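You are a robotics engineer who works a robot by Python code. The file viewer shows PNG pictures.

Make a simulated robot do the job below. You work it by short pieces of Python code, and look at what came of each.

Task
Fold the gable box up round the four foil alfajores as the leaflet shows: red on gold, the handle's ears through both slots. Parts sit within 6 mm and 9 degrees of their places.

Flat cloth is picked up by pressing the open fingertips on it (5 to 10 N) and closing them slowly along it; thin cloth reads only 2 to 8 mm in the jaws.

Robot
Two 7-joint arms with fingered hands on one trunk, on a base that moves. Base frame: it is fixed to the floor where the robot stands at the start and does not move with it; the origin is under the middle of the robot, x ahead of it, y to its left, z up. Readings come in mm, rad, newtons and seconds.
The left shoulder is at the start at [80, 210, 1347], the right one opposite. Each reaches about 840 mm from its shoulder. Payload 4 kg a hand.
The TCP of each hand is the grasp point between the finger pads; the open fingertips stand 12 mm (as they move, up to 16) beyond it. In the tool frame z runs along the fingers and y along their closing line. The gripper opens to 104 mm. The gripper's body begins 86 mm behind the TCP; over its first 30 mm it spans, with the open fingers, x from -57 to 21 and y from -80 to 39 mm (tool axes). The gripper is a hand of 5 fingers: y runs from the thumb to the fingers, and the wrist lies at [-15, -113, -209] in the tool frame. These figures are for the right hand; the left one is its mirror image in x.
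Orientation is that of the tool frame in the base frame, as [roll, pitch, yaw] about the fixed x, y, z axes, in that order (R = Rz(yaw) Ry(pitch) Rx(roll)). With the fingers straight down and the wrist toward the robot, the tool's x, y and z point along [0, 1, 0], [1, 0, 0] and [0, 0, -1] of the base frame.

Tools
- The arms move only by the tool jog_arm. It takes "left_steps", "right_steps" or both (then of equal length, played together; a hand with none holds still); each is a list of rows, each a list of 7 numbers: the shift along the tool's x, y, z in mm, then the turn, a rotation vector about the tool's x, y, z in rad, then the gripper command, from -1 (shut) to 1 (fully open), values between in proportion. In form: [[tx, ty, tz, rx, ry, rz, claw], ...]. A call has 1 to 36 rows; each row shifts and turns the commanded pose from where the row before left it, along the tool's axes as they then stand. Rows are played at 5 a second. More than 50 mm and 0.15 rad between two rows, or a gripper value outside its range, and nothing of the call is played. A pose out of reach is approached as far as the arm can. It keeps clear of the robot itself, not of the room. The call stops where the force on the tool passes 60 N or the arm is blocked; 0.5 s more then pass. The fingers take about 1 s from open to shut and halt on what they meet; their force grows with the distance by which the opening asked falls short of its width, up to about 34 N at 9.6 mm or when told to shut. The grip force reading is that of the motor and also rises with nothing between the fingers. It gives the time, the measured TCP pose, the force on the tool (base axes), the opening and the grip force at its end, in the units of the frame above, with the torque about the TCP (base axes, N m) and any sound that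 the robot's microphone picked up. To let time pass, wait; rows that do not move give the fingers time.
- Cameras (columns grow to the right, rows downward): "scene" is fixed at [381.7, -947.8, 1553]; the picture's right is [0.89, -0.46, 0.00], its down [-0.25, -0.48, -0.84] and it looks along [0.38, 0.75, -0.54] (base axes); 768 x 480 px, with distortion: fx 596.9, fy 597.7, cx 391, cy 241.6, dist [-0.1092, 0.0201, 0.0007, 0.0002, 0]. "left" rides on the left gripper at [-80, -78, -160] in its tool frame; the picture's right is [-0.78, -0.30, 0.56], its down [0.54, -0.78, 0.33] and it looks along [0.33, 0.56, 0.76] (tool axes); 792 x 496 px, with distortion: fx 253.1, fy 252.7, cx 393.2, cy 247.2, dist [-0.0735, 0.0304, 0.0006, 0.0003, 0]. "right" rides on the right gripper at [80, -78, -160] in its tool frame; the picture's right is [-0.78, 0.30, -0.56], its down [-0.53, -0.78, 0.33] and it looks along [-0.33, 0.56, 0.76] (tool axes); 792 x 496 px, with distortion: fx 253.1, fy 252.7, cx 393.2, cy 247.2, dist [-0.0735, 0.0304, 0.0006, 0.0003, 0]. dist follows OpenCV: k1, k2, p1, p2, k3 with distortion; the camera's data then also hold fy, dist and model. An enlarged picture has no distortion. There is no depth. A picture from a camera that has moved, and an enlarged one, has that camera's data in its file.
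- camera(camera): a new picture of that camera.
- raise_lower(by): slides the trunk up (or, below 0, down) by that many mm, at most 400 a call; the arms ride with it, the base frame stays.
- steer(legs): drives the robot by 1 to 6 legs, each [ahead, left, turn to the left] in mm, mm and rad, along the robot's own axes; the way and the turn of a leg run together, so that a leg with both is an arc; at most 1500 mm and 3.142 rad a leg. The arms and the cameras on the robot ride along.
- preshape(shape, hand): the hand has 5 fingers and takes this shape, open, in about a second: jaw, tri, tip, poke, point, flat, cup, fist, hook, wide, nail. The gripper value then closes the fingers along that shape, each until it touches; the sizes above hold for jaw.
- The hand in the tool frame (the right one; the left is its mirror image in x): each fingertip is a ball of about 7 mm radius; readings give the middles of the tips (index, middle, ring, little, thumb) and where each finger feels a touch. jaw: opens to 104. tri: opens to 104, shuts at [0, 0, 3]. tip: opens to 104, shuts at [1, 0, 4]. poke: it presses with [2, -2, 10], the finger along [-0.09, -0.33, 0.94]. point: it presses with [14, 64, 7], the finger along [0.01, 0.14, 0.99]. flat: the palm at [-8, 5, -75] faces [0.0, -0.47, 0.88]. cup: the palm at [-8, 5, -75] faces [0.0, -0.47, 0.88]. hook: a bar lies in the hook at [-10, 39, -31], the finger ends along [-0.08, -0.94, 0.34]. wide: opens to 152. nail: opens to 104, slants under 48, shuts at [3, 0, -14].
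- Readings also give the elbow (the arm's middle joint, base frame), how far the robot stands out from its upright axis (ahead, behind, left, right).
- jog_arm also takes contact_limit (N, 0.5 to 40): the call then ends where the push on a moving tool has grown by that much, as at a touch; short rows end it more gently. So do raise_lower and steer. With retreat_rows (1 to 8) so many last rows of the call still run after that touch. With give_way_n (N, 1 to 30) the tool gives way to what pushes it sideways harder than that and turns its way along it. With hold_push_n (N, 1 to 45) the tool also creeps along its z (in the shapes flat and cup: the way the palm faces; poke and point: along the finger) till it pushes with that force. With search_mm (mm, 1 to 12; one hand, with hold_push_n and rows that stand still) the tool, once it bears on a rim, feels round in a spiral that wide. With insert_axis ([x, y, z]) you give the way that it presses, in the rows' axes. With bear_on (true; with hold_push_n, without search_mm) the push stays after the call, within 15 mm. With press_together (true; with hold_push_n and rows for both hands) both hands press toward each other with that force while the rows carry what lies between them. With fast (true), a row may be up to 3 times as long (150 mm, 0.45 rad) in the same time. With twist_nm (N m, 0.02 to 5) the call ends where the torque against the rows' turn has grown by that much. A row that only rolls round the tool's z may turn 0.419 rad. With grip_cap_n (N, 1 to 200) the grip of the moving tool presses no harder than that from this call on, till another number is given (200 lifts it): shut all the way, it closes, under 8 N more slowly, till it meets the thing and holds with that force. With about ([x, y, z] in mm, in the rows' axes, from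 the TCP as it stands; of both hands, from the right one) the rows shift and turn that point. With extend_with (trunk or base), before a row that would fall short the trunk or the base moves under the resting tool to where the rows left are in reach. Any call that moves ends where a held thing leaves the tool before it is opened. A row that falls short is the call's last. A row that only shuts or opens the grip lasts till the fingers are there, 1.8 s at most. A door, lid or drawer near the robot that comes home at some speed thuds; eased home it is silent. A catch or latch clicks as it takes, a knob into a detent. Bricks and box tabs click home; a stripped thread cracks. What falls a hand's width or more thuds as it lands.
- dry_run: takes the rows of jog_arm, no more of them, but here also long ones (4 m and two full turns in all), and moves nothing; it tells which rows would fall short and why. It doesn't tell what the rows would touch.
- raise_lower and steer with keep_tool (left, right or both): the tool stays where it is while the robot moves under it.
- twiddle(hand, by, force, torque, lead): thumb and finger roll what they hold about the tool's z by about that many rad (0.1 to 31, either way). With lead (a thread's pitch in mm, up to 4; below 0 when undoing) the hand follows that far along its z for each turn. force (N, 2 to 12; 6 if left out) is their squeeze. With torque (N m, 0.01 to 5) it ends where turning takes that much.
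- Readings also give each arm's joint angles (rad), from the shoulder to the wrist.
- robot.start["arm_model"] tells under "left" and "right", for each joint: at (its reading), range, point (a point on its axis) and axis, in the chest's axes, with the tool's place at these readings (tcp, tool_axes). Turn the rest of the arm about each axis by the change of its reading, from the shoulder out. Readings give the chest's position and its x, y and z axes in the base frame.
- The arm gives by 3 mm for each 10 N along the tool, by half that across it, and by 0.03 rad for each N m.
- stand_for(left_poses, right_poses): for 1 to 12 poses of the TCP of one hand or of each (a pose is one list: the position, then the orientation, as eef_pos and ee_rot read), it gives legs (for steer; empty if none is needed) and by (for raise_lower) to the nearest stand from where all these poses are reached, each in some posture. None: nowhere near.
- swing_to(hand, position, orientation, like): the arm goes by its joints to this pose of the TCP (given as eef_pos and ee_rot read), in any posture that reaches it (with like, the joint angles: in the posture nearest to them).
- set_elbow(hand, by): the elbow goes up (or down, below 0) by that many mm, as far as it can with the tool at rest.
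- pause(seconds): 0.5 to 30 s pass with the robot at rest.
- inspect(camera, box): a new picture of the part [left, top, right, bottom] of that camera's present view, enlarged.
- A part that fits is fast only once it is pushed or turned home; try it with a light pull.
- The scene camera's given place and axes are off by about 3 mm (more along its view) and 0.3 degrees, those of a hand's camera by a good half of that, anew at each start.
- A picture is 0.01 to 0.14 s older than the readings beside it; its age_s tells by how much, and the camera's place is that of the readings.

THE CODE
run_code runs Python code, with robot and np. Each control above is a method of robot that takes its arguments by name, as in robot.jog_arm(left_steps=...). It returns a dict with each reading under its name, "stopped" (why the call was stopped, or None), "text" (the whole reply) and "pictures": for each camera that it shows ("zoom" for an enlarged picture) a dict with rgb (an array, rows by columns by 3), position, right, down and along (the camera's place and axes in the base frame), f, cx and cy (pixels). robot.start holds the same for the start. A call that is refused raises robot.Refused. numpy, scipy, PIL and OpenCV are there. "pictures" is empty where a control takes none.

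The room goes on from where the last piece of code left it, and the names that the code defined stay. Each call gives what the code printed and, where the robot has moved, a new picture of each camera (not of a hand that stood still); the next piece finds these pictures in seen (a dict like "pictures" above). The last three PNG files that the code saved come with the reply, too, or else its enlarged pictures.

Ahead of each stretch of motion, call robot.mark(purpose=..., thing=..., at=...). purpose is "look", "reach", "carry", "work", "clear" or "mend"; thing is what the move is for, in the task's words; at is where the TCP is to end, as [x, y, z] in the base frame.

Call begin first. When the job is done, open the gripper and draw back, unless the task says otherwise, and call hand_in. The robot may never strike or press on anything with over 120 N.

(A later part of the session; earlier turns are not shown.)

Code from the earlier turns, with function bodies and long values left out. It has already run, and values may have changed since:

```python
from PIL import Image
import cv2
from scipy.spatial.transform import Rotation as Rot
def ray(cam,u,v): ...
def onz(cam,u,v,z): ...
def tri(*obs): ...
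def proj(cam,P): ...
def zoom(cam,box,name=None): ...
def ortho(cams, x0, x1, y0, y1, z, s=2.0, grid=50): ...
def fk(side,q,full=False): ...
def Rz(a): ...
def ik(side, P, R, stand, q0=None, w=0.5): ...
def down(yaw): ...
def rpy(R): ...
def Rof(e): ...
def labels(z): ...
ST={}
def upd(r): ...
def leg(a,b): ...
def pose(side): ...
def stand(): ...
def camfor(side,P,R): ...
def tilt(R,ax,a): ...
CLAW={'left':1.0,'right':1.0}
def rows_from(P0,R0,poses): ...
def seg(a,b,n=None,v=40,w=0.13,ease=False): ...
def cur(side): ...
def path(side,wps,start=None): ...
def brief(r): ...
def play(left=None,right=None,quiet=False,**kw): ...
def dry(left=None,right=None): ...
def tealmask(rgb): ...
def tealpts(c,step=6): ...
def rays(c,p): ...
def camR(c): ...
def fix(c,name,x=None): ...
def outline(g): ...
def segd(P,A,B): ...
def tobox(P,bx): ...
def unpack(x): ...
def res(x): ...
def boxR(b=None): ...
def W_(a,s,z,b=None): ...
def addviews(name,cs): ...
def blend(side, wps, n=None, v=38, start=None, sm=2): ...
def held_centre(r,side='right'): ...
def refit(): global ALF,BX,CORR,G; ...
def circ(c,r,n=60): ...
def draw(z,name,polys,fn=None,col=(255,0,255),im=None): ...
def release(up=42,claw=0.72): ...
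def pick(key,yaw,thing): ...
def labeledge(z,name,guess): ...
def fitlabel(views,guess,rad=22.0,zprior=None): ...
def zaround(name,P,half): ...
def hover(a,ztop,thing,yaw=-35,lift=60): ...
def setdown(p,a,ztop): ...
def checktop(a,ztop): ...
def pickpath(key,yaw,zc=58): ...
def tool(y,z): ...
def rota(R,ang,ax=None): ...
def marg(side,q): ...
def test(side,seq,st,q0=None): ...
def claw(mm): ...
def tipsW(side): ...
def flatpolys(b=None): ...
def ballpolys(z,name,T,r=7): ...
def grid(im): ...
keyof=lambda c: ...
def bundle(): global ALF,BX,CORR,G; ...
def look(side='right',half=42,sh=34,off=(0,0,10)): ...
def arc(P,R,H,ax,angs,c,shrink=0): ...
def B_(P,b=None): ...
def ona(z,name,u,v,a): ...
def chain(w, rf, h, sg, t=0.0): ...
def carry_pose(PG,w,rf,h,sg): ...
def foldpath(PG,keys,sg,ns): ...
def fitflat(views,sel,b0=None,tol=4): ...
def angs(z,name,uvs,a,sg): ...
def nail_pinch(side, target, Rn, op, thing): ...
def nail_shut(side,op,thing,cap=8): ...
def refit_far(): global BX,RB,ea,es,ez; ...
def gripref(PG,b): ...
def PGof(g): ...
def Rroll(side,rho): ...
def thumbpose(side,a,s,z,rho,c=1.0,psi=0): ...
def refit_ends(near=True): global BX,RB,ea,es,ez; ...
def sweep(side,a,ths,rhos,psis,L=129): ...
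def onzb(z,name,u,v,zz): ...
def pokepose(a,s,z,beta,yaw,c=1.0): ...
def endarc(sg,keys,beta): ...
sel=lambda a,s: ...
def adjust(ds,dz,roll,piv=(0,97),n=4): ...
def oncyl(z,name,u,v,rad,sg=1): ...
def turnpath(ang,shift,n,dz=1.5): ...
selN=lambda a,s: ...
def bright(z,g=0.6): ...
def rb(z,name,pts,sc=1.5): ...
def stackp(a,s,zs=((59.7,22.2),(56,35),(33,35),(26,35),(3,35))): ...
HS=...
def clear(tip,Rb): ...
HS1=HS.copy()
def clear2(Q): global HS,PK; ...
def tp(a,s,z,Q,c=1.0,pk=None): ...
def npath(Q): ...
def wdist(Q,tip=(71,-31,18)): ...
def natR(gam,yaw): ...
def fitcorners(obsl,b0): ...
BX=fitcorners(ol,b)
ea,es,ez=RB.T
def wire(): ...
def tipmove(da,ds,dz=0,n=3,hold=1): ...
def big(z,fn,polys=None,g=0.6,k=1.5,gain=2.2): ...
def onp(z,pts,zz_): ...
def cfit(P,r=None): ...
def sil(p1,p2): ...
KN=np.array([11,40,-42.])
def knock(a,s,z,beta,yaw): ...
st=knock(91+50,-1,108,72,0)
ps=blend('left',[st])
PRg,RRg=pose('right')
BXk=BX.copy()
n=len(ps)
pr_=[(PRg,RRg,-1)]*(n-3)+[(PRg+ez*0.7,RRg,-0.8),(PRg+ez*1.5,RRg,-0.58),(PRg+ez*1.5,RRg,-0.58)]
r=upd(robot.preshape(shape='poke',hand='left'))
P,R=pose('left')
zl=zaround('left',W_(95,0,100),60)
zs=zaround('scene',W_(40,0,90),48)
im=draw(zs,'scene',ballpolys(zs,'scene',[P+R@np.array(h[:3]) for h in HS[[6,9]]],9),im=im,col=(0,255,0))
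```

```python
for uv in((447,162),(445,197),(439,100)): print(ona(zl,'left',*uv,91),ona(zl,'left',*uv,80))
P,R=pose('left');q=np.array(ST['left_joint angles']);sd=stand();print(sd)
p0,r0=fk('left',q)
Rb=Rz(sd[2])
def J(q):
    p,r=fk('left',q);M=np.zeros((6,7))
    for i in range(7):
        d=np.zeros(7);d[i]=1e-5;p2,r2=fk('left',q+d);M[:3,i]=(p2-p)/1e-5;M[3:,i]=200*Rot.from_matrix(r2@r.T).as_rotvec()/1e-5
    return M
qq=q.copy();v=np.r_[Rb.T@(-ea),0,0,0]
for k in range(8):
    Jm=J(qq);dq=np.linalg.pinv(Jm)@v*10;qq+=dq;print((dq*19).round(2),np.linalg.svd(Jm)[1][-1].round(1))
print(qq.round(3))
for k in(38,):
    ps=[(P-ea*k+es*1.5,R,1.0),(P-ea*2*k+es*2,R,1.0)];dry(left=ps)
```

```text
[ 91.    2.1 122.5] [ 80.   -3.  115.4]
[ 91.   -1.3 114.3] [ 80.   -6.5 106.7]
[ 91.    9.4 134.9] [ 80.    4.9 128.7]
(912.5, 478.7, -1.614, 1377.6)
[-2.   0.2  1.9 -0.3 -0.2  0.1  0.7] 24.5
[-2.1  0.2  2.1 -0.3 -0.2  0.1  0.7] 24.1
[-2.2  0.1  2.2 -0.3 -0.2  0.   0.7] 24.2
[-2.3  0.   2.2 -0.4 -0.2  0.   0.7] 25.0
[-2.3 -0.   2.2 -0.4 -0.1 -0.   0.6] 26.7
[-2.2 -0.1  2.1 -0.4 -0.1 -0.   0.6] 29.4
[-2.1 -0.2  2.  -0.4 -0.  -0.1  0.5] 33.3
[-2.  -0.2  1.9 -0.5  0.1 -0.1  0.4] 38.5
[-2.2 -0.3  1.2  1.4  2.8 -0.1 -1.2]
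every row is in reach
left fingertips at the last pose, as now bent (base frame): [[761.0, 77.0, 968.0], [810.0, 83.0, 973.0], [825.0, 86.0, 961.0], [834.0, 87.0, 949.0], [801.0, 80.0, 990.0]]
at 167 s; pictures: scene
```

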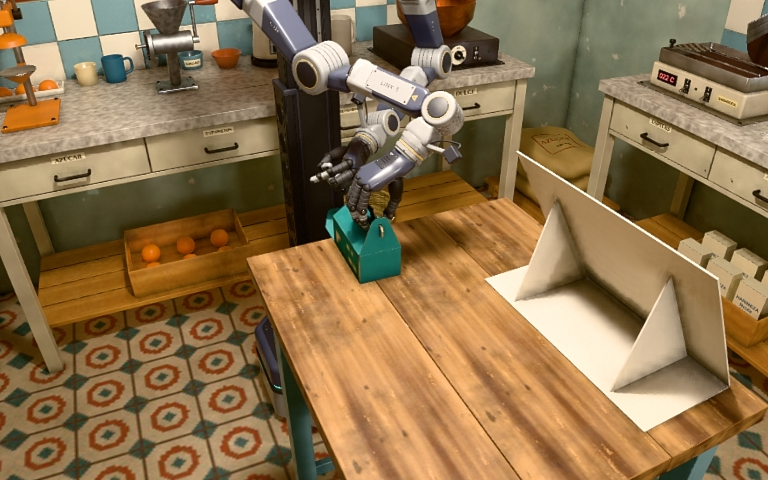

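```python
KN=np.array([11,40,-45.])
def Jk(q):
    p,r=fk('left',q);M=np.zeros((6,7))
    for i in range(7):
        d=np.zeros(7);d[i]=1e-5;p2,r2=fk('left',q+d);M[:3,i]=(p2+r2@KN-p-r@KN)/1e-5;M[3:,i]=Rot.from_matrix(r2@r.T).as_rotvec()/1e-5
    return M
for w in(3,6,12,25):
    qq=q.copy()
    for k in range(76):
        M=Jk(qq);A=np.vstack([M[:3],w*M[3:],np.eye(7)*1.0]);dq=np.linalg.lstsq(A,np.r_[Rb.T@(-ea),np.zeros(10)],rcond=None)[0];qq+=dq
    p1,r1=fk('left',qq);rv=Rb@Rot.from_matrix(r1@r0.T).as_rotvec()
    print(w,'dq',(qq-q).round(3),'turn(box axes, deg)',np.degrees(rv@boxR()).round(1))
```

```text
3 dq [-0.   0.2  0.2 -0.2 -0.1 -0.  -0. ] turn(box axes, deg) [ 0.2 -2.5  8.2]
6 dq [-0.3  0.2  0.4 -0.2 -0.1 -0.   0.1] turn(box axes, deg) [ 0.6 -2.6  6.4]
12 dq [-0.7  0.1  0.8 -0.2 -0.1 -0.   0.2] turn(box axes, deg) [ 0.4 -1.1  2.3]
25 dq [-0.8  0.   0.8 -0.2 -0.1 -0.   0.2] turn(box axes, deg) [ 0.2 -0.3  0.5]
at 167 s; pictures: none, as the robot has not moved
```

```python
zref=zaround('left',W_(62,25,35),30);big(zref,'z1.png')
qq=q.copy();poses=[]
Pw=lambda p:Rb@p+np.array([sd[0],sd[1],sd[3]])
for k in range(1,77):
    M=Jk(qq);A=np.vstack([M[:3],3.5*M[3:],np.eye(7)*1.0]);qq+=np.linalg.lstsq(A,np.r_[Rb.T@(-ea),np.zeros(10)],rcond=None)[0]
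    if k in(26,38,52,76):
        p1,r1=fk('left',qq);Rn=(Rb@r1@r0.T@Rb.T)@R;poses.append((P+R@KN-ea*k-Rn@KN,Rn,1.0))
ps=[poses[1],poses[3],poses[3],poses[2],poses[0]]
for p_,R_,c_ in ps: print(B_(p_+R_@KN),B_(p_))
print(np.round(rows_from(*pose('left'),ps),3));dry(left=ps)
```

```text
[102.4  -2.  109.3] [139.3 -50.8 105.3]
[ 64.4  -2.  109.3] [ 97.5 -53.4 104.6]
[ 64.4  -2.  109.3] [ 97.5 -53.4 104.6]
[ 88.4  -2.  109.3] [124.  -51.7 105. ]
[114.4  -2.  109.3] [152.3 -50.  105.5]
[[ -0.   41.1   2.6  -0.1  -0.    0.    1. ]
 [ -0.   41.5   5.5  -0.1  -0.   -0.    1. ]
 [  0.    0.    0.   -0.   -0.   -0.    1. ]
 [  0.  -26.   -5.5   0.1   0.    0.    1. ]
 [ -0.  -28.1  -4.5   0.1   0.   -0.    1. ]]
every row is in reach
left fingertips at the last pose, as now bent (base frame): [[762.0, 125.0, 967.0], [810.0, 133.0, 972.0], [824.0, 137.0, 960.0], [834.0, 138.0, 948.0], [801.0, 130.0, 989.0]]
at 167 s; pictures: scene, z1.png
```

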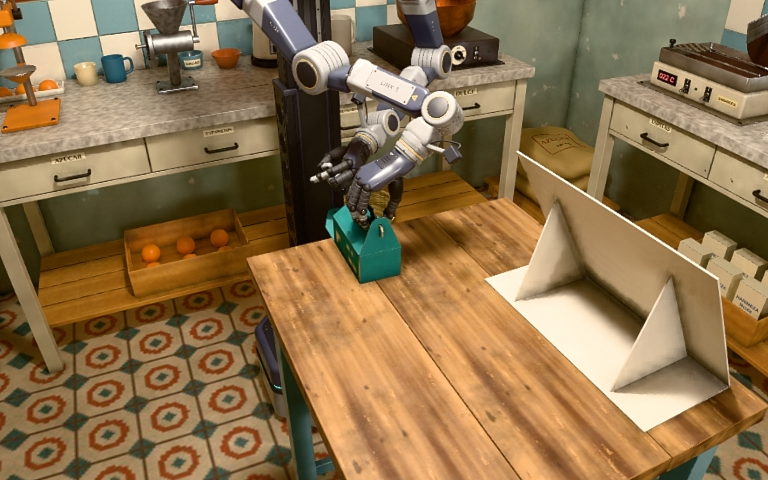

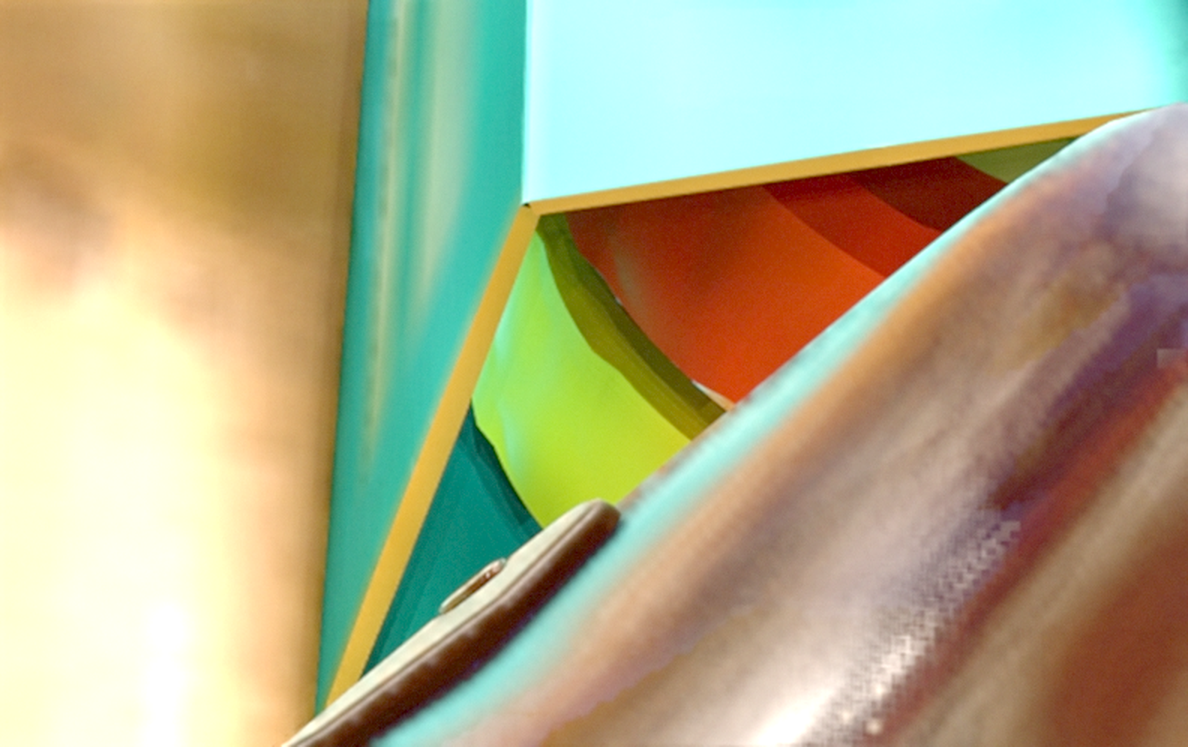

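```python
robot.mark(purpose='mend',thing='front alfajor stack (one light knock on the box)',at=[float(x) for x in ps[1][0]])
t0=ST['clock']
r=play(left=ps);print(r['clock']-t0,ST['left_joint angles'],ST['left_fingertips'])
P,R=pose('left');print('knuckle',B_(P+R@KN))
zs=zaround('scene',W_(0,0,60),52)
bb=BX.copy();BX[:2]=bb[:2]-ea[:2]*26
im=draw(zs,'scene',wire());Image.fromarray(im).resize((1188,747),Image.LANCZOS).save('z2.png')
zaft=zaround('left',W_(62,25,35),30);big(zaft,'z1.png')
BX[:]=bb
```

```text
t 168.5 stopped None
  left [768.2, 130.4, 967.8] [3.097, 1.259, -0.072] F [-0.6, 0.0, -0.2] gap 0.0 gf 0.1 el [1196.9, 428.6, 1090.5]
  right [802.8, -72.1, 971.1] [2.987, 0.012, -1.633] F [-0.4, -0.7, 0.3] gap 22.2 gf 0.0 el [813.1, 201.4, 1191.7]
  > left joints allow a turn about the tool's z of: [2.618, 0.0]
1.5 [-1.141, -0.225, 0.314, 1.471, 2.45, -0.103, -1.033] [[-3.1, 1.4, 2.6], [8.3, -4.2, -47.5], [24.9, -7.0, -55.3], [36.6, -9.2, -61.7], [-5.8, -2.1, -40.3]]
knuckle [113.6  -0.9 109.6]
at 168 s; pictures: scene, left, z2.png, z1.png
```

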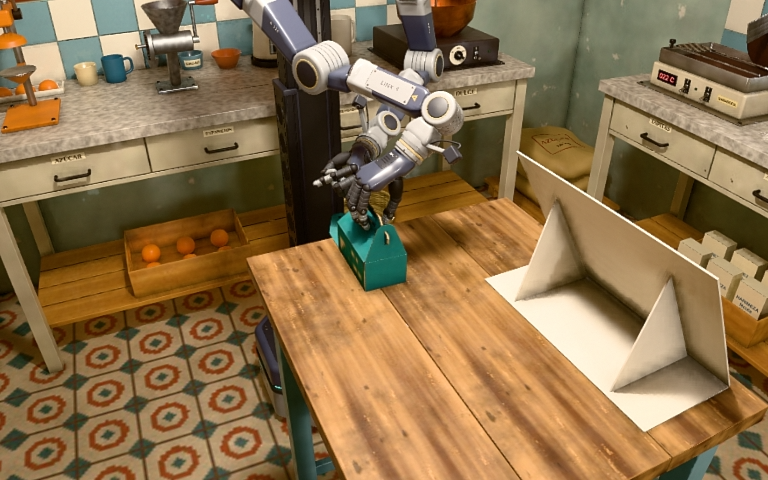

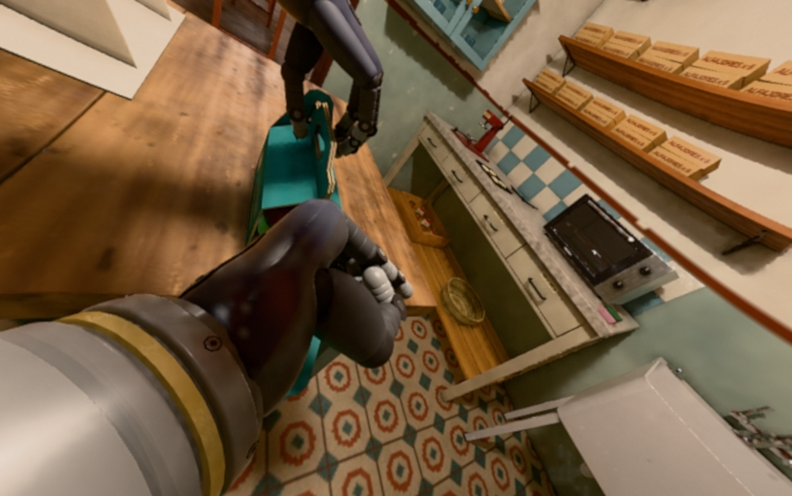

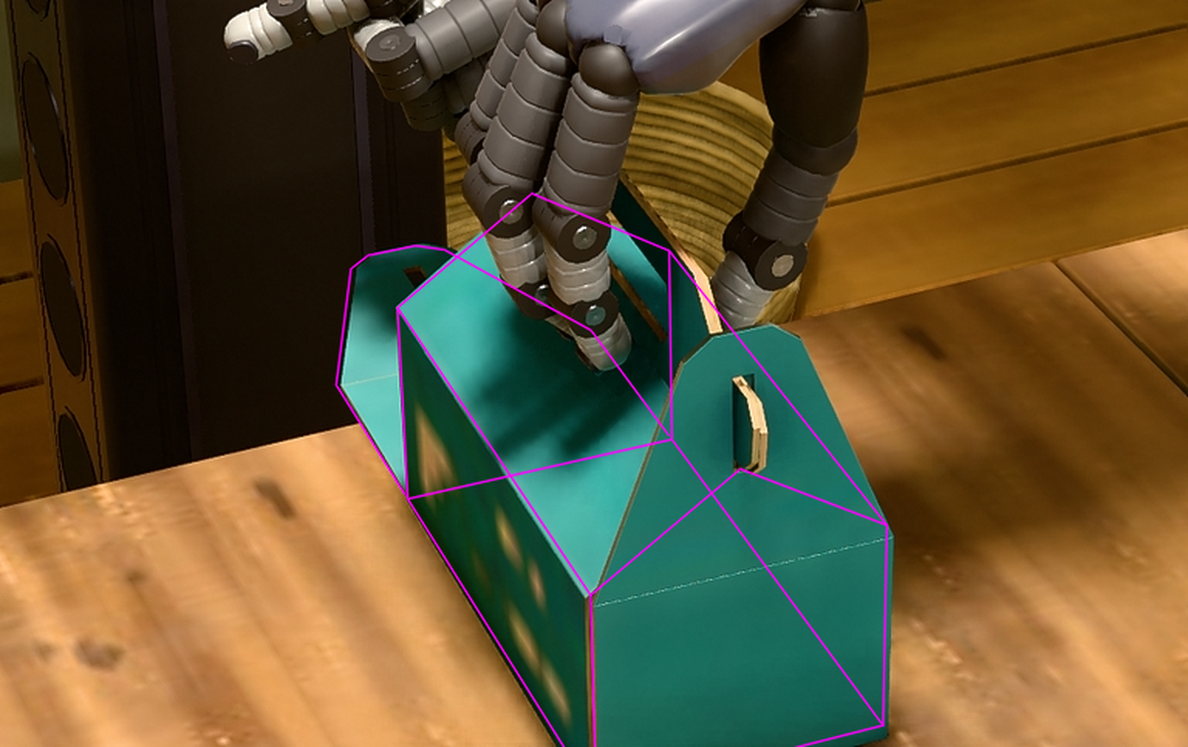

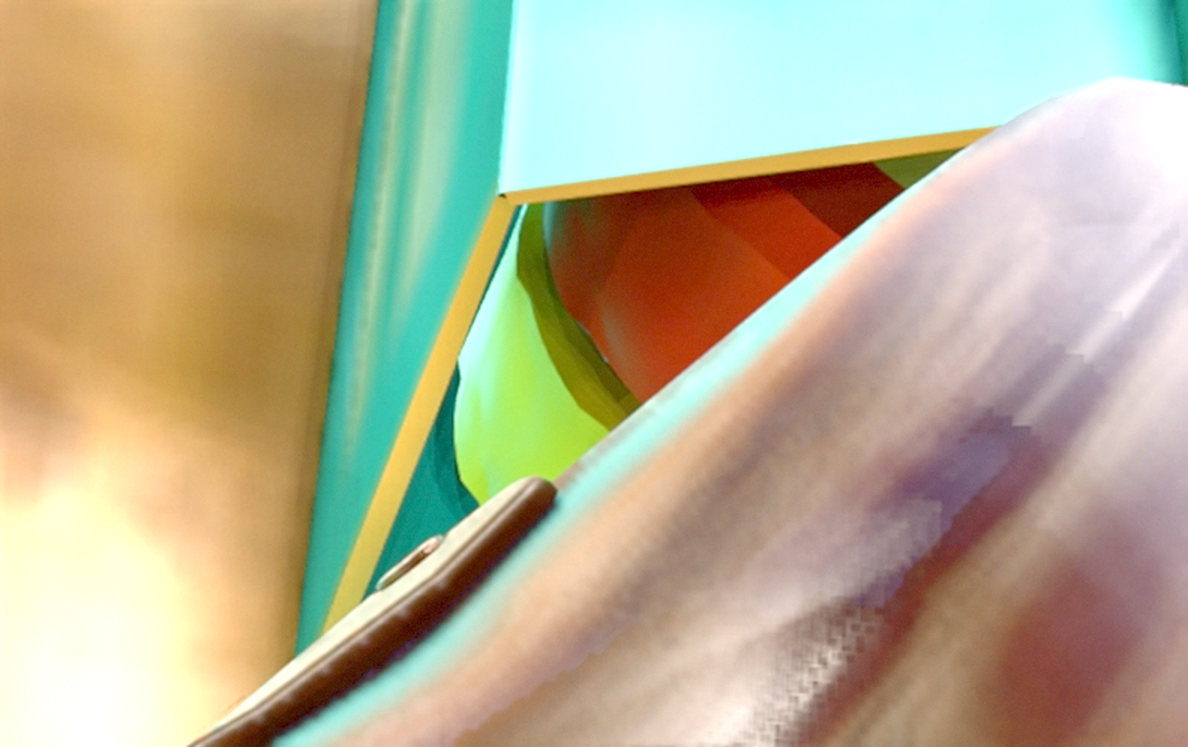

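```python
F0=dict(gt=[(541,235),(556,285),(590,345),(640,395),(688,438)],gb=[(474,405),(478,425),(497,455),(515,490),(541,525)],rb=[(572,235),(590,262),(615,300),(650,340),(692,380)],rt=[(765,187),(800,218),(840,250),(880,272)],rf=[(855,175),(895,205),(938,230)],lab=[(957,157),(980,171),(1005,182)])
F1=dict(gt=[(520,230),(521,280),(540,340),(575,398),(608,427)],gb=[(458,375),(455,420),(460,470),(480,502)],rb=[(543,215),(547,265),(565,305),(600,352),(638,400)],rt=[(690,190),(715,220),(750,252),(785,275)],rf=[(770,177),(800,205),(838,233)],lab=[(875,163),(890,177),(905,187)])
ZR=dict(gt=(26,34.8),gb=(3,34.8),rb=(33,34.8),rt=(55,34.8),rf=(59.5,28),lab=(59.7,22.2))
for z_,F,cn in((zref,F0,(528,208)),(zaft,F1,(505,198))):
    c=onp(z_,[cn],64.85)[0];off=c-[77.7,41.7,64.85];print('corner',c,'cam',B_(fix(z_,'left')['position']))
    for k,v in F.items():
        Pp=onp(z_,v,ZR[k][0])-off;x,e=cfit(Pp,ZR[k][1]);m=Pp.mean(0)[:2]-x[:2]
        print('  ',k,x[:2].round(2),round(e,2),'dir',np.degrees(np.arctan2(m[1],m[0])).round(0))
```

```text
corner [76.1 40.  64.8] cam [260.4  79.4 231.3]
   gt [33. -3.] 0.24 dir 61.0
   gb [31.5 -2.7] 0.31 dir 68.0
   rb [33.9 -2.7] 0.19 dir 59.0
   rt [34.6 -4.5] 0.23 dir 39.0
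   rf [37.7 -2.8] 0.07 dir 33.0
   lab [33.6 -3.5] 0.1 dir 22.0
corner [48.4 39.6 64.8] cam [238.3  73.9 231.1]
   gt [38.  -2.4] 0.35 dir 70.0
   gb [37.  -2.6] 0.36 dir 80.0
   rb [39.9 -2.5] 0.28 dir 67.0
   rt [39.1 -2.1] 0.2 dir 45.0
   rf [84.2 36.5] 0.36 dir -139.0
   lab [39.5 -3.2] 0.1 dir 40.0
at 168 s; pictures: none, as the robot has not moved
```

```python
BX[:2]=BXk[:2]-ea[:2]*26.5
print(B_(W_(0,0,0)),B_(PRg))
def flapd(p):
    a,s,z=p;hw=np.interp(a,[80,146,211,217],[41.7,41.7,15.8,8]);da=max(0,a-217);ds=max(0,abs(s)-hw);return np.sqrt(da**2+ds**2+(z+1)**2)
def tabd(p,edge=128):
    a,s,z=p;return np.hypot(max(0,a-edge),max(0,z+2))
def chk(ps):
    for p_,R_,c_ in ps:
        C=[B_(p_+R_@h[:3]) for h in HS];print(B_(p_).round(0),'flap',round(min(flapd(c)-h[3] for c,h in zip(C,HS)),1),'table',round(min(tabd(c)-h[3] for c,h in zip(C,HS)),1),'cam',C[-2].round(0))
w=[pokepose(198,45,52,60,7),pokepose(203,62,-18,52,10),pokepose(198,14,-27,52,10)]
psl=blend('left',w);chk(psl)
P,R=pose('right');psr=path('right',[(PRg-ea*24,RRg,CLAW['right'],dict(n=4,ease=True))])
dry(left=psl,right=psr)
```

```text
[0. 0. 0.] [-22.1   0.9 110.2]
[182. -27.  93.] flap 58.7 table 68.8 cam [269.  90. 224.]
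[189.   2.  77.] flap 51.2 table 62.1 cam [277. 108. 216.]
[195.  34.  59.] flap 59.8 table 57.7 cam [285. 128. 205.]
[200.  54.  29.] flap 43.6 table 48.8 cam [290. 134. 182.]
[203.  61.  -6.] flap 36.3 table 41.3 cam [293. 126. 154.]
[201.  43. -22.] flap 21.8 table 40.0 cam [291. 105. 139.]
[199.  18. -27.] flap 5.4 table 37.4 cam [289.  80. 135.]
every row is in reach
left fingertips at the last pose, as now bent (base frame): [[831.0, 145.0, 836.0], [877.0, 154.0, 857.0], [893.0, 159.0, 849.0], [906.0, 162.0, 844.0], [863.0, 152.0, 865.0]]
right fingertips at the last pose, as now bent (base frame): [[782.0, -102.0, 971.0], [782.0, -85.0, 971.0], [783.0, -69.0, 976.0], [785.0, -54.0, 988.0], [818.0, -98.0, 968.0]]
at 168 s; pictures: scene
```

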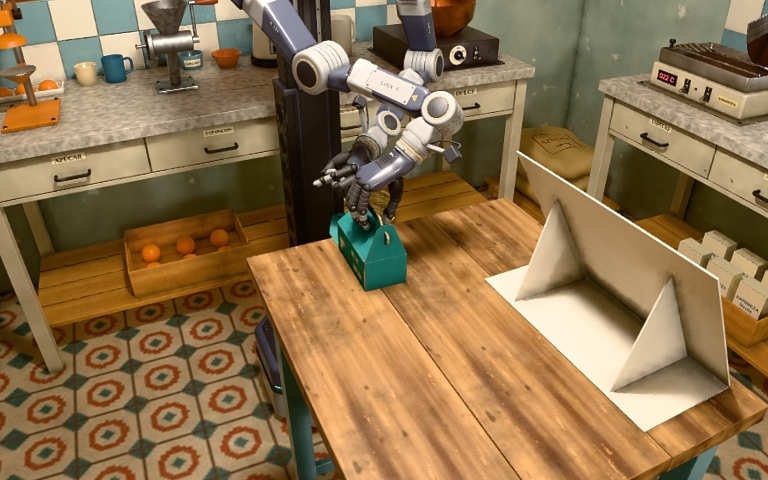

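```python
from matplotlib.path import Path as _MP
```

```text
Traceback (most recent call last):
  File "code116", line 1, in <module>
    from matplotlib.path import Path as _MP
ModuleNotFoundError: No module named 'matplotlib'
at 168 s; pictures: none, as the robot has not moved
```

```python
hm=np.array([(0,322),(185,290),(298,202),(325,195),(348,212),(414,288),(409,322),(388,369),(322,348),(268,413),(233,496),(0,496)],np.float32)
PKp=np.array([-3.1,1.2,2.8])
def vis(Pq,Rq,pts):
    c=camfor('left',Pq,Rq);o=B_(np.array(c['position']));n=0
    for p in pts:
        uv=proj(c,W_(*p))[0];t=(77.7-p[0])/(o[0]-p[0]);x=np.array(p)+t*(o-np.array(p))
        ok=abs(x[1])<40 and x[2]<92-abs(x[1])*0.69 and cv2.pointPolygonTest(hm,(float(uv[0]),float(uv[1])),False)<0 and o[2]>75
        n+=ok
    return n,o
ptsB=[(-33+r_*np.cos(t),r_*np.sin(t),59.7) for r_ in(22,29) for t in np.radians(np.arange(-60,61,15))]
ptsF=[(39+r_*np.cos(t),-2+r_*np.sin(t),59.7) for r_ in(22,) for t in np.radians(np.arange(0,360,30))]
ptsG=[(37+35*np.cos(t),-2+35*np.sin(t),3) for t in np.radians(np.arange(-60,61,15))]
res=[]
for g in(35,40,45,50,55,60):
  for yaw in(10,20,30,40):
    Q=natR(g,yaw)
    for a in(100,120,140):
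      for s in(-20,0,20,40):
        for z in(30,45,60,75):
            Pq,Rq,_=tp(a,s,z,Q,1.0,PKp);n,o=vis(Pq,Rq,ptsB)
            if n>=6: res.append((n,vis(Pq,Rq,ptsF)[0],vis(Pq,Rq,ptsG)[0],g,yaw,a,s,z,*o.round(0)))
res.sort(key=lambda x:-(x[0]+0.5*x[1]+0.7*x[2]))
for x in res[:25]: print([int(v) for v in x])
```

```text
[18, 12, 9, 35, 10, 120, 40, 30, 289, -9, 118]
[18, 12, 9, 35, 10, 140, 40, 30, 309, -9, 118]
[18, 12, 9, 40, 10, 100, 40, 30, 276, -8, 104]
[18, 12, 9, 40, 10, 120, 40, 30, 296, -8, 104]
[18, 12, 9, 40, 10, 120, 40, 45, 296, -8, 119]
[18, 12, 9, 40, 10, 140, 20, 30, 316, -28, 104]
[18, 12, 9, 40, 10, 140, 40, 30, 316, -8, 104]
[18, 12, 9, 40, 10, 140, 40, 45, 316, -8, 119]
[18, 12, 9, 40, 20, 100, 40, 30, 282, 23, 104]
[18, 12, 9, 40, 20, 120, 40, 30, 302, 23, 104]
[18, 12, 9, 40, 20, 140, 40, 30, 322, 23, 104]
[18, 12, 9, 45, 10, 100, 20, 30, 282, -27, 89]
[18, 12, 9, 45, 10, 100, 20, 45, 282, -27, 104]
[18, 12, 9, 45, 10, 100, 40, 30, 282, -7, 89]
[18, 12, 9, 45, 10, 100, 40, 45, 282, -7, 104]
[18, 12, 9, 45, 10, 120, 20, 45, 302, -27, 104]
[18, 12, 9, 45, 10, 120, 40, 30, 302, -7, 89]
[18, 12, 9, 45, 10, 120, 40, 45, 302, -7, 104]
[18, 12, 9, 45, 10, 120, 40, 60, 302, -7, 119]
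[18, 12, 9, 45, 10, 140, 20, 30, 322, -27, 89]
[18, 12, 9, 45, 10, 140, 20, 45, 322, -27, 104]
[18, 12, 9, 45, 10, 140, 40, 30, 322, -7, 89]
[18, 12, 9, 45, 10, 140, 40, 45, 322, -7, 104]
[18, 12, 9, 45, 10, 140, 40, 60, 322, -7, 119]
[18, 12, 9, 45, 20, 100, 40, 30, 287, 25, 89]
at 168 s; pictures: none, as the robot has not moved
```

```python
QK=natR(50,20)
for tipp in((115,30,48),(110,25,48),(105,20,50),(100,10,50)):
    Pq,Rq,_=tp(*tipp,QK,1.0,PKp);print(tipp,vis(Pq,Rq,ptsB),vis(Pq,Rq,ptsF)[0],vis(Pq,Rq,ptsG)[0])
lk=tp(112,28,50,QK,1.0,PKp)
psl=blend('left',[lk]);
for p_,R_,c_ in psl:
    C=np.array([B_(p_+R_@h[:3]) for h in HS]);k=np.argmin(C[:,0]-HS[:,3]);print(B_(p_).round(0),'front',(C[k]-[HS[k,3],0,0]).round(0),'flap',round(min(flapd(c)-h[3] for c,h in zip(C,HS)),1),'cam',C[-2].round(0))
pu=tp(74,-14,30,QK,1.0,PKp)
C=np.array([B_(pu[0]+QK@h[:3]) for h in HS]);print(np.c_[C,HS[:,3]].round(0)[:21])
dry(left=psl+path('left',[pu],start=lk),right=psr)
```

```text
(115, 30, 48) (np.int64(18), array([306.3,  16.6,  92. ])) 12 9
(110, 25, 48) (np.int64(17), array([301.3,  11.6,  92. ])) 11 9
(105, 20, 50) (np.int64(15), array([296.3,   6.6,  94. ])) 9 9
(100, 10, 50) (np.int64(11), array([291.3,  -3.4,  94. ])) 7 9
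[174. -45. 103.] front [137. -11. 105.] flap 69.5 cam [267.  71. 229.]
[171. -40.  99.] front [134.  -6. 105.] flap 70.6 cam [272.  67. 228.]
[166. -34.  96.] front [131.  -1. 106.] flap 71.9 cam [277.  62. 225.]
[162. -28.  92.] front [127.   5. 106.] flap 73.5 cam [282.  56. 220.]
[156. -22.  87.] front [124.  10. 106.] flap 74.4 cam [288.  50. 213.]
[151. -15.  83.] front [121.  31.  96.] flap 74.8 cam [292.  44. 204.]
[146.  -9.  78.] front [117.  36.  97.] flap 75.4 cam [297.  38. 193.]
[140.  -2.  74.] front [114.  42.  97.] flap 74.3 cam [301.  32. 180.]
[135.   5.  69.] front [112.  46.  98.] flap 70.0 cam [303.  27. 166.]
[130.  11.  65.] front [110.  51.  97.] flap 65.3 cam [305.  23. 150.]
[125.  17.  61.] front [108.  54.  97.] flap 61.1 cam [306.  20. 135.]
[121.  23.  57.] front [106.  57.  96.] flap 57.3 cam [305.  18. 120.]
[117.  28.  54.] front [105.  59.  95.] flap 53.7 cam [305.  16. 106.]
[114.  32.  51.] front [104.  61.  94.] flap 50.5 cam [303.  16.  94.]
[[ 79. -12.  37.   8.]
 [ 84. -11.  46.   9.]
 [ 87. -11.  58.   8.]
 [ 90. -10.  71.  10.]
 [104.  -6.  88.   9.]
 [119.  -3. 104.  11.]
 [ 75.   2.  73.   9.]
 [ 89.   6.  53.   8.]
 [108.  11.  59.   7.]
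 [ 93.   8.  89.   9.]
 [ 75.  19.  74.   9.]
 [ 91.  23.  56.   8.]
 [111.  29.  61.   7.]
 [ 76.  36.  71.   9.]
 [ 95.  39.  58.   8.]
 [102.  49.  94.  11.]
 [109.  -4.  55.   7.]
 [125.  -5.  43.   9.]
 [143.   1.  44.  10.]
 [161.   8.  49.  13.]
 [181.  23.  71.  17.]]
left hand would fall short: row 15, 16 (row 15: the arm would meet the robot's body; short by 31.0 mm and 0.0 rad; another posture of the arm reaches the last pose; with extend_with the robot looks for a place from which the rows are in reach)
left fingertips at the last pose, as now bent (base frame): [[794.0, 25.0, 892.0], [822.0, 58.0, 920.0], [840.0, 59.0, 923.0], [853.0, 60.0, 926.0], [806.0, 59.0, 917.0]]
right fingertips at the last pose, as now bent (base frame): [[782.0, -102.0, 971.0], [782.0, -85.0, 971.0], [783.0, -69.0, 976.0], [785.0, -54.0, 988.0], [818.0, -98.0, 968.0]]
at 168 s; pictures: scene
```

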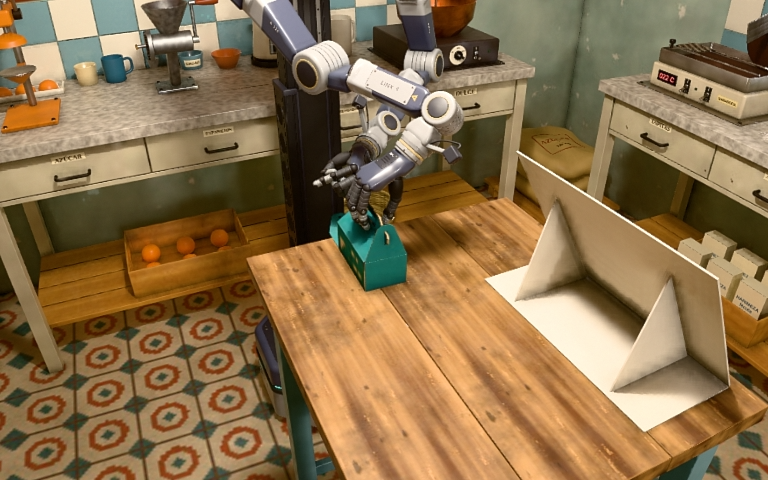

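```python
def segdist3(C,A,B):
    d=B-A;t=np.clip(((C-A)@d)/(d@d),0,1);return np.linalg.norm(C-A-t[:,None]*d,axis=1)
def boxclear(C,rad):
    a,s,z=C.T;sa=np.abs(s);da=np.maximum(0,a-77.7)
    q2=np.c_[sa,z,0*z];dw=np.minimum(segdist3(q2,np.array([41.7,0,0]),np.array([41.7,65,0])),segdist3(q2,np.array([41.7,65,0]),np.array([0,93.5,0])))-1
    d=np.hypot(da,np.maximum(dw,0))
    de=np.sqrt(np.maximum(0,a-91)**2+np.maximum(0,sa-2.5)**2+np.maximum(0,np.maximum(99-z,z-135))**2)
    hw=np.interp(a,[80,146,211,217],[41.7,41.7,15.8,8]);df=np.sqrt(np.maximum(0,a-217)**2+np.maximum(0,sa-hw)**2+z**2)
    dt=np.hypot(np.maximum(0,a-128),np.maximum(0,z+2))
    return np.minimum.reduce([d,de,df,dt])-rad
RBm=boxR();rng=np.random.default_rng(1);out=[]
Qs=Rot.random(150000,random_state=2).as_matrix();tipB=np.array([75.,-11,30])
for Q in Qs:
    Qb=RBm.T@Q;wr=tipB+Qb@(np.array([15,-113,-209])-PKp)
    if wr[1]<70 or wr[2]<70 or wr[0]<180: continue
    m=9
    C=tipB+(HS[:,:3]-PKp)@Qb.T;C1=tipB+(HS1[:,:3]-PKp)@Qb.T
    m=min(boxclear(C,HS[:,3]).min(),boxclear(C1,HS1[:,3]).min())
    ds=(np.hypot(np.maximum(0,np.hypot(C[1:,0]-36,C[1:,1]+2)-35),np.maximum(0,C[1:,2]-60))-HS[1:,3]).min()
    if m>4 and ds>1.5: out.append((m,ds,wr,Q,C[-2]))
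print(len(out))
qn=np.array(ST['left_joint angles']);sd=stand();good=[]
for m,ds,wr,Q,cm in out[:400]:
    Pq=W_(*tipB)-Q@PKp;qs,e,el=ik('left',Pq,Q,sd,qn)
    if e<1: good.append((np.degrees(np.linalg.norm(Rot.from_matrix(pose('left')[1].T@Q).as_rotvec())),m,ds,wr,cm,Q,qs))
good.sort(key=lambda x:x[0])
for g in good[:30]: print(round(g[0]),round(g[1],1),round(g[2],1),'wrist',g[3].round(0),'cam',g[4].round(0),g[6].round(1))
```

```text
811
83 4.3 2.2 wrist [194.  83. 218.] cam [ 84.  93. 196.] [-1.6  0.6  1.5  1.3  2.8  0.9 -1.3]
84 4.3 3.1 wrist [204.  89. 208.] cam [ 94. 104. 189.] [-1.6  0.7  1.8  1.3  2.8  0.8 -1.5]
92 4.0 3.7 wrist [189.  99. 212.] cam [ 83. 117. 179.] [-1.5  0.8  1.9  1.3  2.8  0.9 -1.5]
101 4.4 5.8 wrist [194.  98. 209.] cam [ 94. 128. 168.] [-1.5  0.9  2.   1.3  2.8  0.9 -1.5]
102 6.3 7.0 wrist [205.  70. 216.] cam [107. 112. 180.] [-1.7  0.5  1.5  1.3  2.8  0.9 -0.7]
102 6.9 6.3 wrist [195.  80. 219.] cam [ 97. 117. 178.] [-1.6  0.6  1.6  1.3  2.8  0.9 -1. ]
103 4.1 5.9 wrist [184.  79. 226.] cam [ 87. 114. 181.] [-1.6  0.6  1.5  1.3  2.8  1.  -0.9]
103 4.1 5.9 wrist [183.  78. 227.] cam [ 86. 114. 182.] [-1.6  0.6  1.5  1.3  2.8  1.  -0.9]
111 4.7 7.2 wrist [189. 111. 204.] cam [ 97. 144. 149.] [-1.4  1.   2.1  1.3  2.8  0.9 -1.6]
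111 6.7 7.7 wrist [191.  92. 215.] cam [101. 133. 161.] [-1.5  0.8  1.9  1.3  2.8  0.9 -1.2]
112 4.7 7.0 wrist [180. 109. 211.] cam [ 90. 142. 152.] [-1.4  0.9  2.   1.3  2.8  1.  -1.4]
114 4.0 7.9 wrist [194. 115. 198.] cam [104. 150. 140.] [-1.3  1.1  2.3  1.3  2.8  0.9 -1.8]
115 7.4 8.7 wrist [196.  83. 217.] cam [110. 131. 162.] [-1.6  0.8  1.8  1.3  2.8  0.9 -0.9]
117 6.6 8.4 wrist [190. 105. 208.] cam [104. 145. 147.] [-1.4  1.   2.1  1.3  2.8  0.9 -1.4]
117 6.8 9.3 wrist [201.  83. 213.] cam [118. 134. 156.] [-1.6  0.8  1.9  1.3  2.8  0.8 -1. ]
118 5.9 9.2 wrist [200.  96. 206.] cam [117. 142. 146.] [-1.4  1.   2.2  1.3  2.8  0.8 -1.4]
120 8.1 9.5 wrist [196.  85. 215.] cam [117. 136. 154.] [-1.6  0.8  1.9  1.3  2.8  0.9 -1. ]
122 8.1 9.6 wrist [195.  93. 212.] cam [117. 142. 147.] [-1.5  0.9  2.   1.3  2.8  0.9 -1.1]
122 7.4 9.2 wrist [190. 109. 205.] cam [110. 150. 137.] [-1.4  1.1  2.2  1.3  2.8  0.9 -1.4]
124 7.5 8.9 wrist [183. 123. 199.] cam [104. 158. 127.] [-0.   1.3 -2.5  1.3  2.8  0.3  2.6]
124 10.0 10.1 wrist [193.  80. 220.] cam [119. 135. 154.] [-1.6  0.8  1.8  1.3  2.8  0.9 -0.8]
124 6.0 9.1 wrist [190. 129. 189.] cam [110. 162. 117.] [ 0.1  1.2 -2.4  1.3  2.8  0.3  2.4]
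125 4.9 8.7 wrist [185. 146. 177.] cam [104. 169. 103.] [ 0.3  1.  -2.3  1.3  2.8  0.2  2.1]
126 6.6 11.0 wrist [213.  80. 206.] cam [140. 137. 142.] [-1.4  1.2  2.3  1.3  2.8  0.7 -1.4]
126 8.5 9.6 wrist [184. 108. 209.] cam [110. 151. 137.] [-1.4  1.   2.1  1.3  2.8  1.  -1.3]
126 5.4 10.0 wrist [203. 120. 187.] cam [125. 159. 115.] [-0.   1.2 -2.5  1.3  2.8  0.4  2.6]
127 7.1 11.2 wrist [213.  79. 206.] cam [142. 137. 140.] [-1.4  1.2  2.3  1.3  2.8  0.7 -1.4]
128 8.6 10.6 wrist [200.  97. 206.] cam [129. 146. 135.] [-1.4  1.1  2.2  1.3  2.8  0.8 -1.3]
129 5.7 10.2 wrist [203. 126. 182.] cam [127. 162. 107.] [ 0.1  1.1 -2.4  1.3  2.8  0.4  2.4]
131 6.2 10.3 wrist [201. 135. 175.] cam [127. 166.  97.] [ 0.2  1.  -2.3  1.3  2.8  0.3  2.2]
at 168 s; pictures: none, as the robot has not moved
```

```python
PTn=np.array([-13.7,63,-0.4]);PTx=np.array([-15.5,67.9,-3.8])
for g,yaw in((25,14),(30,14),(30,20)):
    Q=natR(g,yaw)
    for tipp in((155,45,22),(150,30,22),(150,55,22),(145,40,18)):
        Pq,Rq,_=tp(*tipp,Q,1.0,PKp);print(g,yaw,tipp,vis(Pq,Rq,ptsB),vis(Pq,Rq,ptsF)[0],vis(Pq,Rq,ptsG)[0])
    lk=tp(150,45,22,Q,1.0,PKp);psl=blend('left',[lk]);pu=tp(74,-12,28,Q,1.0,PTn)
    r=robot.dry_run(left_steps=rows_from(*pose('left'),psl+path('left',[pu],start=lk)));print(len(psl),r['text'].split('\n')[0][:200])
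```

```text
25 14 (155, 45, 22) (np.int64(15), array([309.9,   3.3, 135.9])) 12 9
25 14 (150, 30, 22) (np.int64(13), array([304.9, -11.7, 135.9])) 12 9
25 14 (150, 55, 22) (np.int64(14), array([304.9,  13.3, 135.9])) 12 9
25 14 (145, 40, 18) (np.int64(16), array([299.9,  -1.7, 131.9])) 12 9
13 every row is in reach
30 14 (155, 45, 22) (np.int64(18), array([319. ,   5.5, 123.3])) 12 9
30 14 (150, 30, 22) (np.int64(17), array([314. ,  -9.5, 123.3])) 12 9
30 14 (150, 55, 22) (np.int64(17), array([314. ,  15.5, 123.3])) 12 9
30 14 (145, 40, 18) (np.int64(18), array([309. ,   0.5, 119.3])) 12 9
13 every row is in reach
30 20 (155, 45, 22) (np.int64(16), array([322.3,  22.9, 123.3])) 12 9
30 20 (150, 30, 22) (np.int64(18), array([317.3,   7.9, 123.3])) 12 8
30 20 (150, 55, 22) (np.int64(15), array([317.3,  32.9, 123.3])) 12 9
30 20 (145, 40, 18) (np.int64(17), array([312.3,  17.9, 119.3])) 12 9
13 every row is in reach
at 168 s; pictures: scene
```

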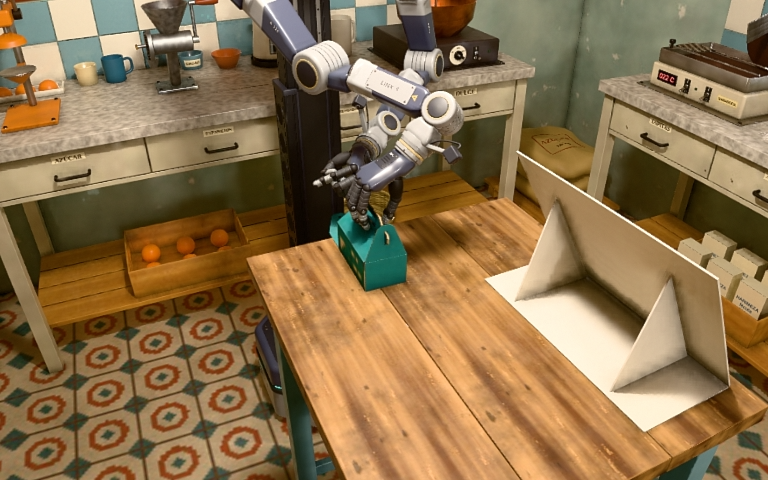

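```python
QP2=natR(30,16);lk=tp(152,38,26,QP2,1.0,PKp);psl=blend('left',[lk])
for p_,R_,c_ in psl:
    C=np.array([B_(p_+R_@h[:3]) for h in HS]);print(round(boxclear(C,HS[:,3]).min(),1),end=' ')
psr=path('right',[(PRg-ea*24,RRg,CLAW['right'],dict(n=5,ease=True))])
robot.mark(purpose='look',thing='both alfajor stacks in the box',at=[float(x) for x in lk[0]])
r=play(left=psl+[psl[-1]],right=psr)
print(B_(pose('right')[0]),[B_(t) for t in tipsW('right')])
zz=zaround('left',W_(60,0,50),36);big(zz,'z1.png')
big(zz,'z2.png',wire()[:1]+stackp(38,-2)+stackp(-33,0)[:2])
```

```text
48.6 46.8 45.5 44.4 44.4 45.4 47.2 49.6 49.4 42.8 36.8 31.6 27.0 t 171.6 stopped None
  left [854.2, 99.7, 889.1] [2.614, -0.004, -0.364] F [0.0, -0.4, -0.3] gap 0.0 gf 0.1 el [1203.8, 413.2, 1090.8]
  right [801.4, -97.1, 971.4] [2.992, 0.004, -1.632] F [-0.2, 0.0, -0.8] gap 22.2 gf 0.0 el [818.8, 173.3, 1237.6]
  > left joints allow a turn about the tool's z of: [0.698, -4.538]
  > right joints allow a turn about the tool's z of: [0.0, -3.491]
[-46.5   1.6 109.3] [array([-52.3, -15.5, 107.9]), array([-35.7, -16.4, 107.6]), array([-19.8, -17.6, 112. ]), array([ -4.2, -16.9, 123.8]), array([-45.3,  19.8, 104.8])]
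at 172 s; pictures: scene, right, left, z1.png, z2.png
```

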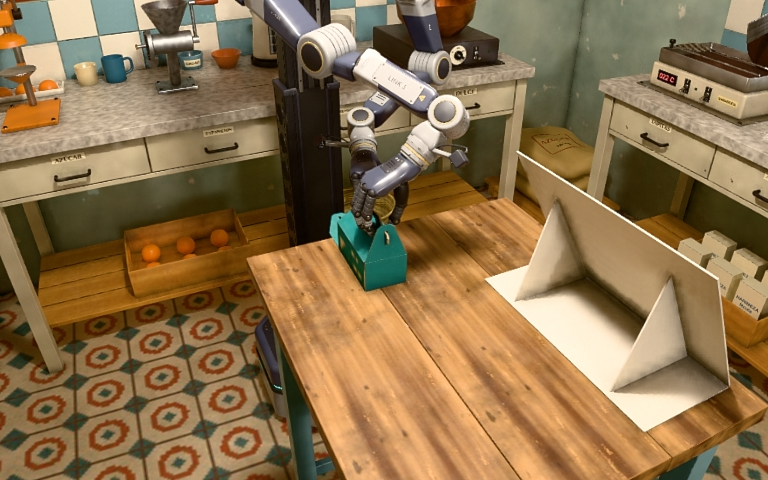

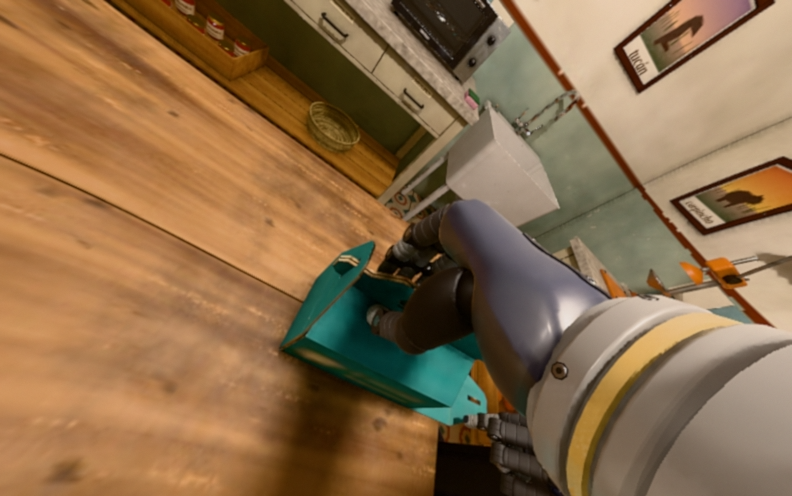

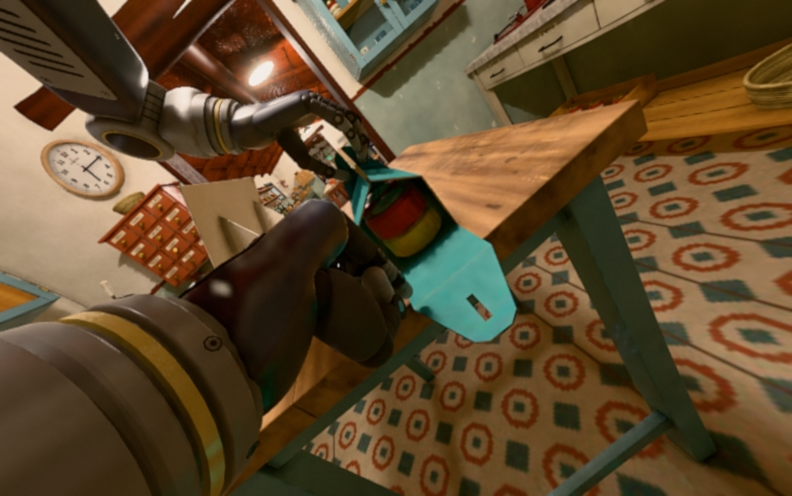

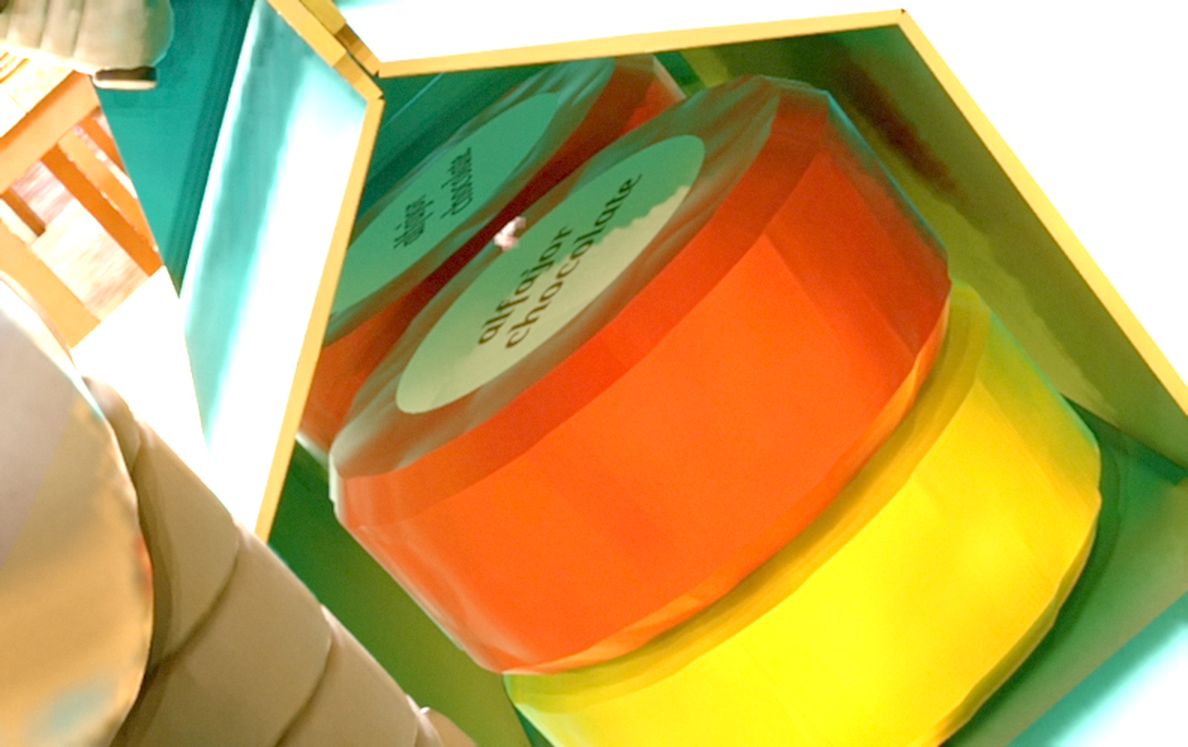

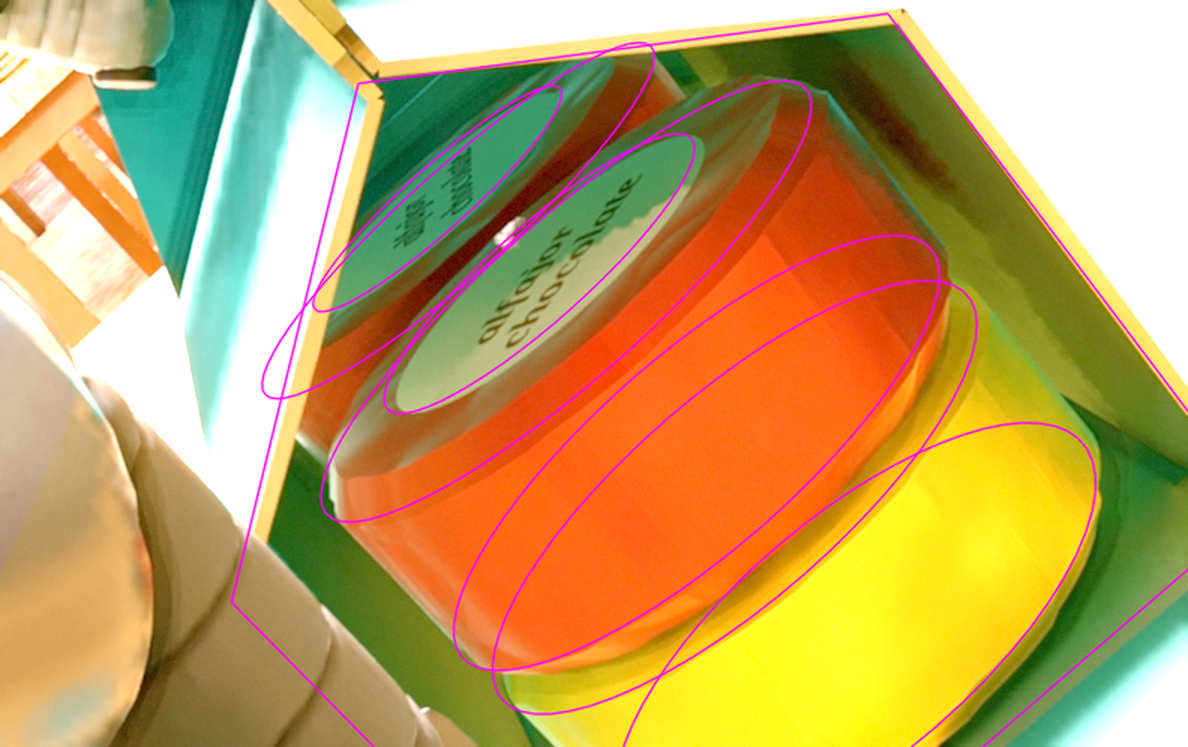

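```python
zA=zaround('left',W_(10,-1,60),17);big(zA,'z1.png',g=0.8,gain=2.0)
zB=zaround('left',W_(78,0,45),52);big(zB,'z2.png',g=0.8,gain=1.3)
zC=zaround('left',W_(150,0,0),66);big(zC,'z3.png',g=1,gain=1.0)
```

```text
at 172 s; pictures: z1.png, z2.png, z3.png
```

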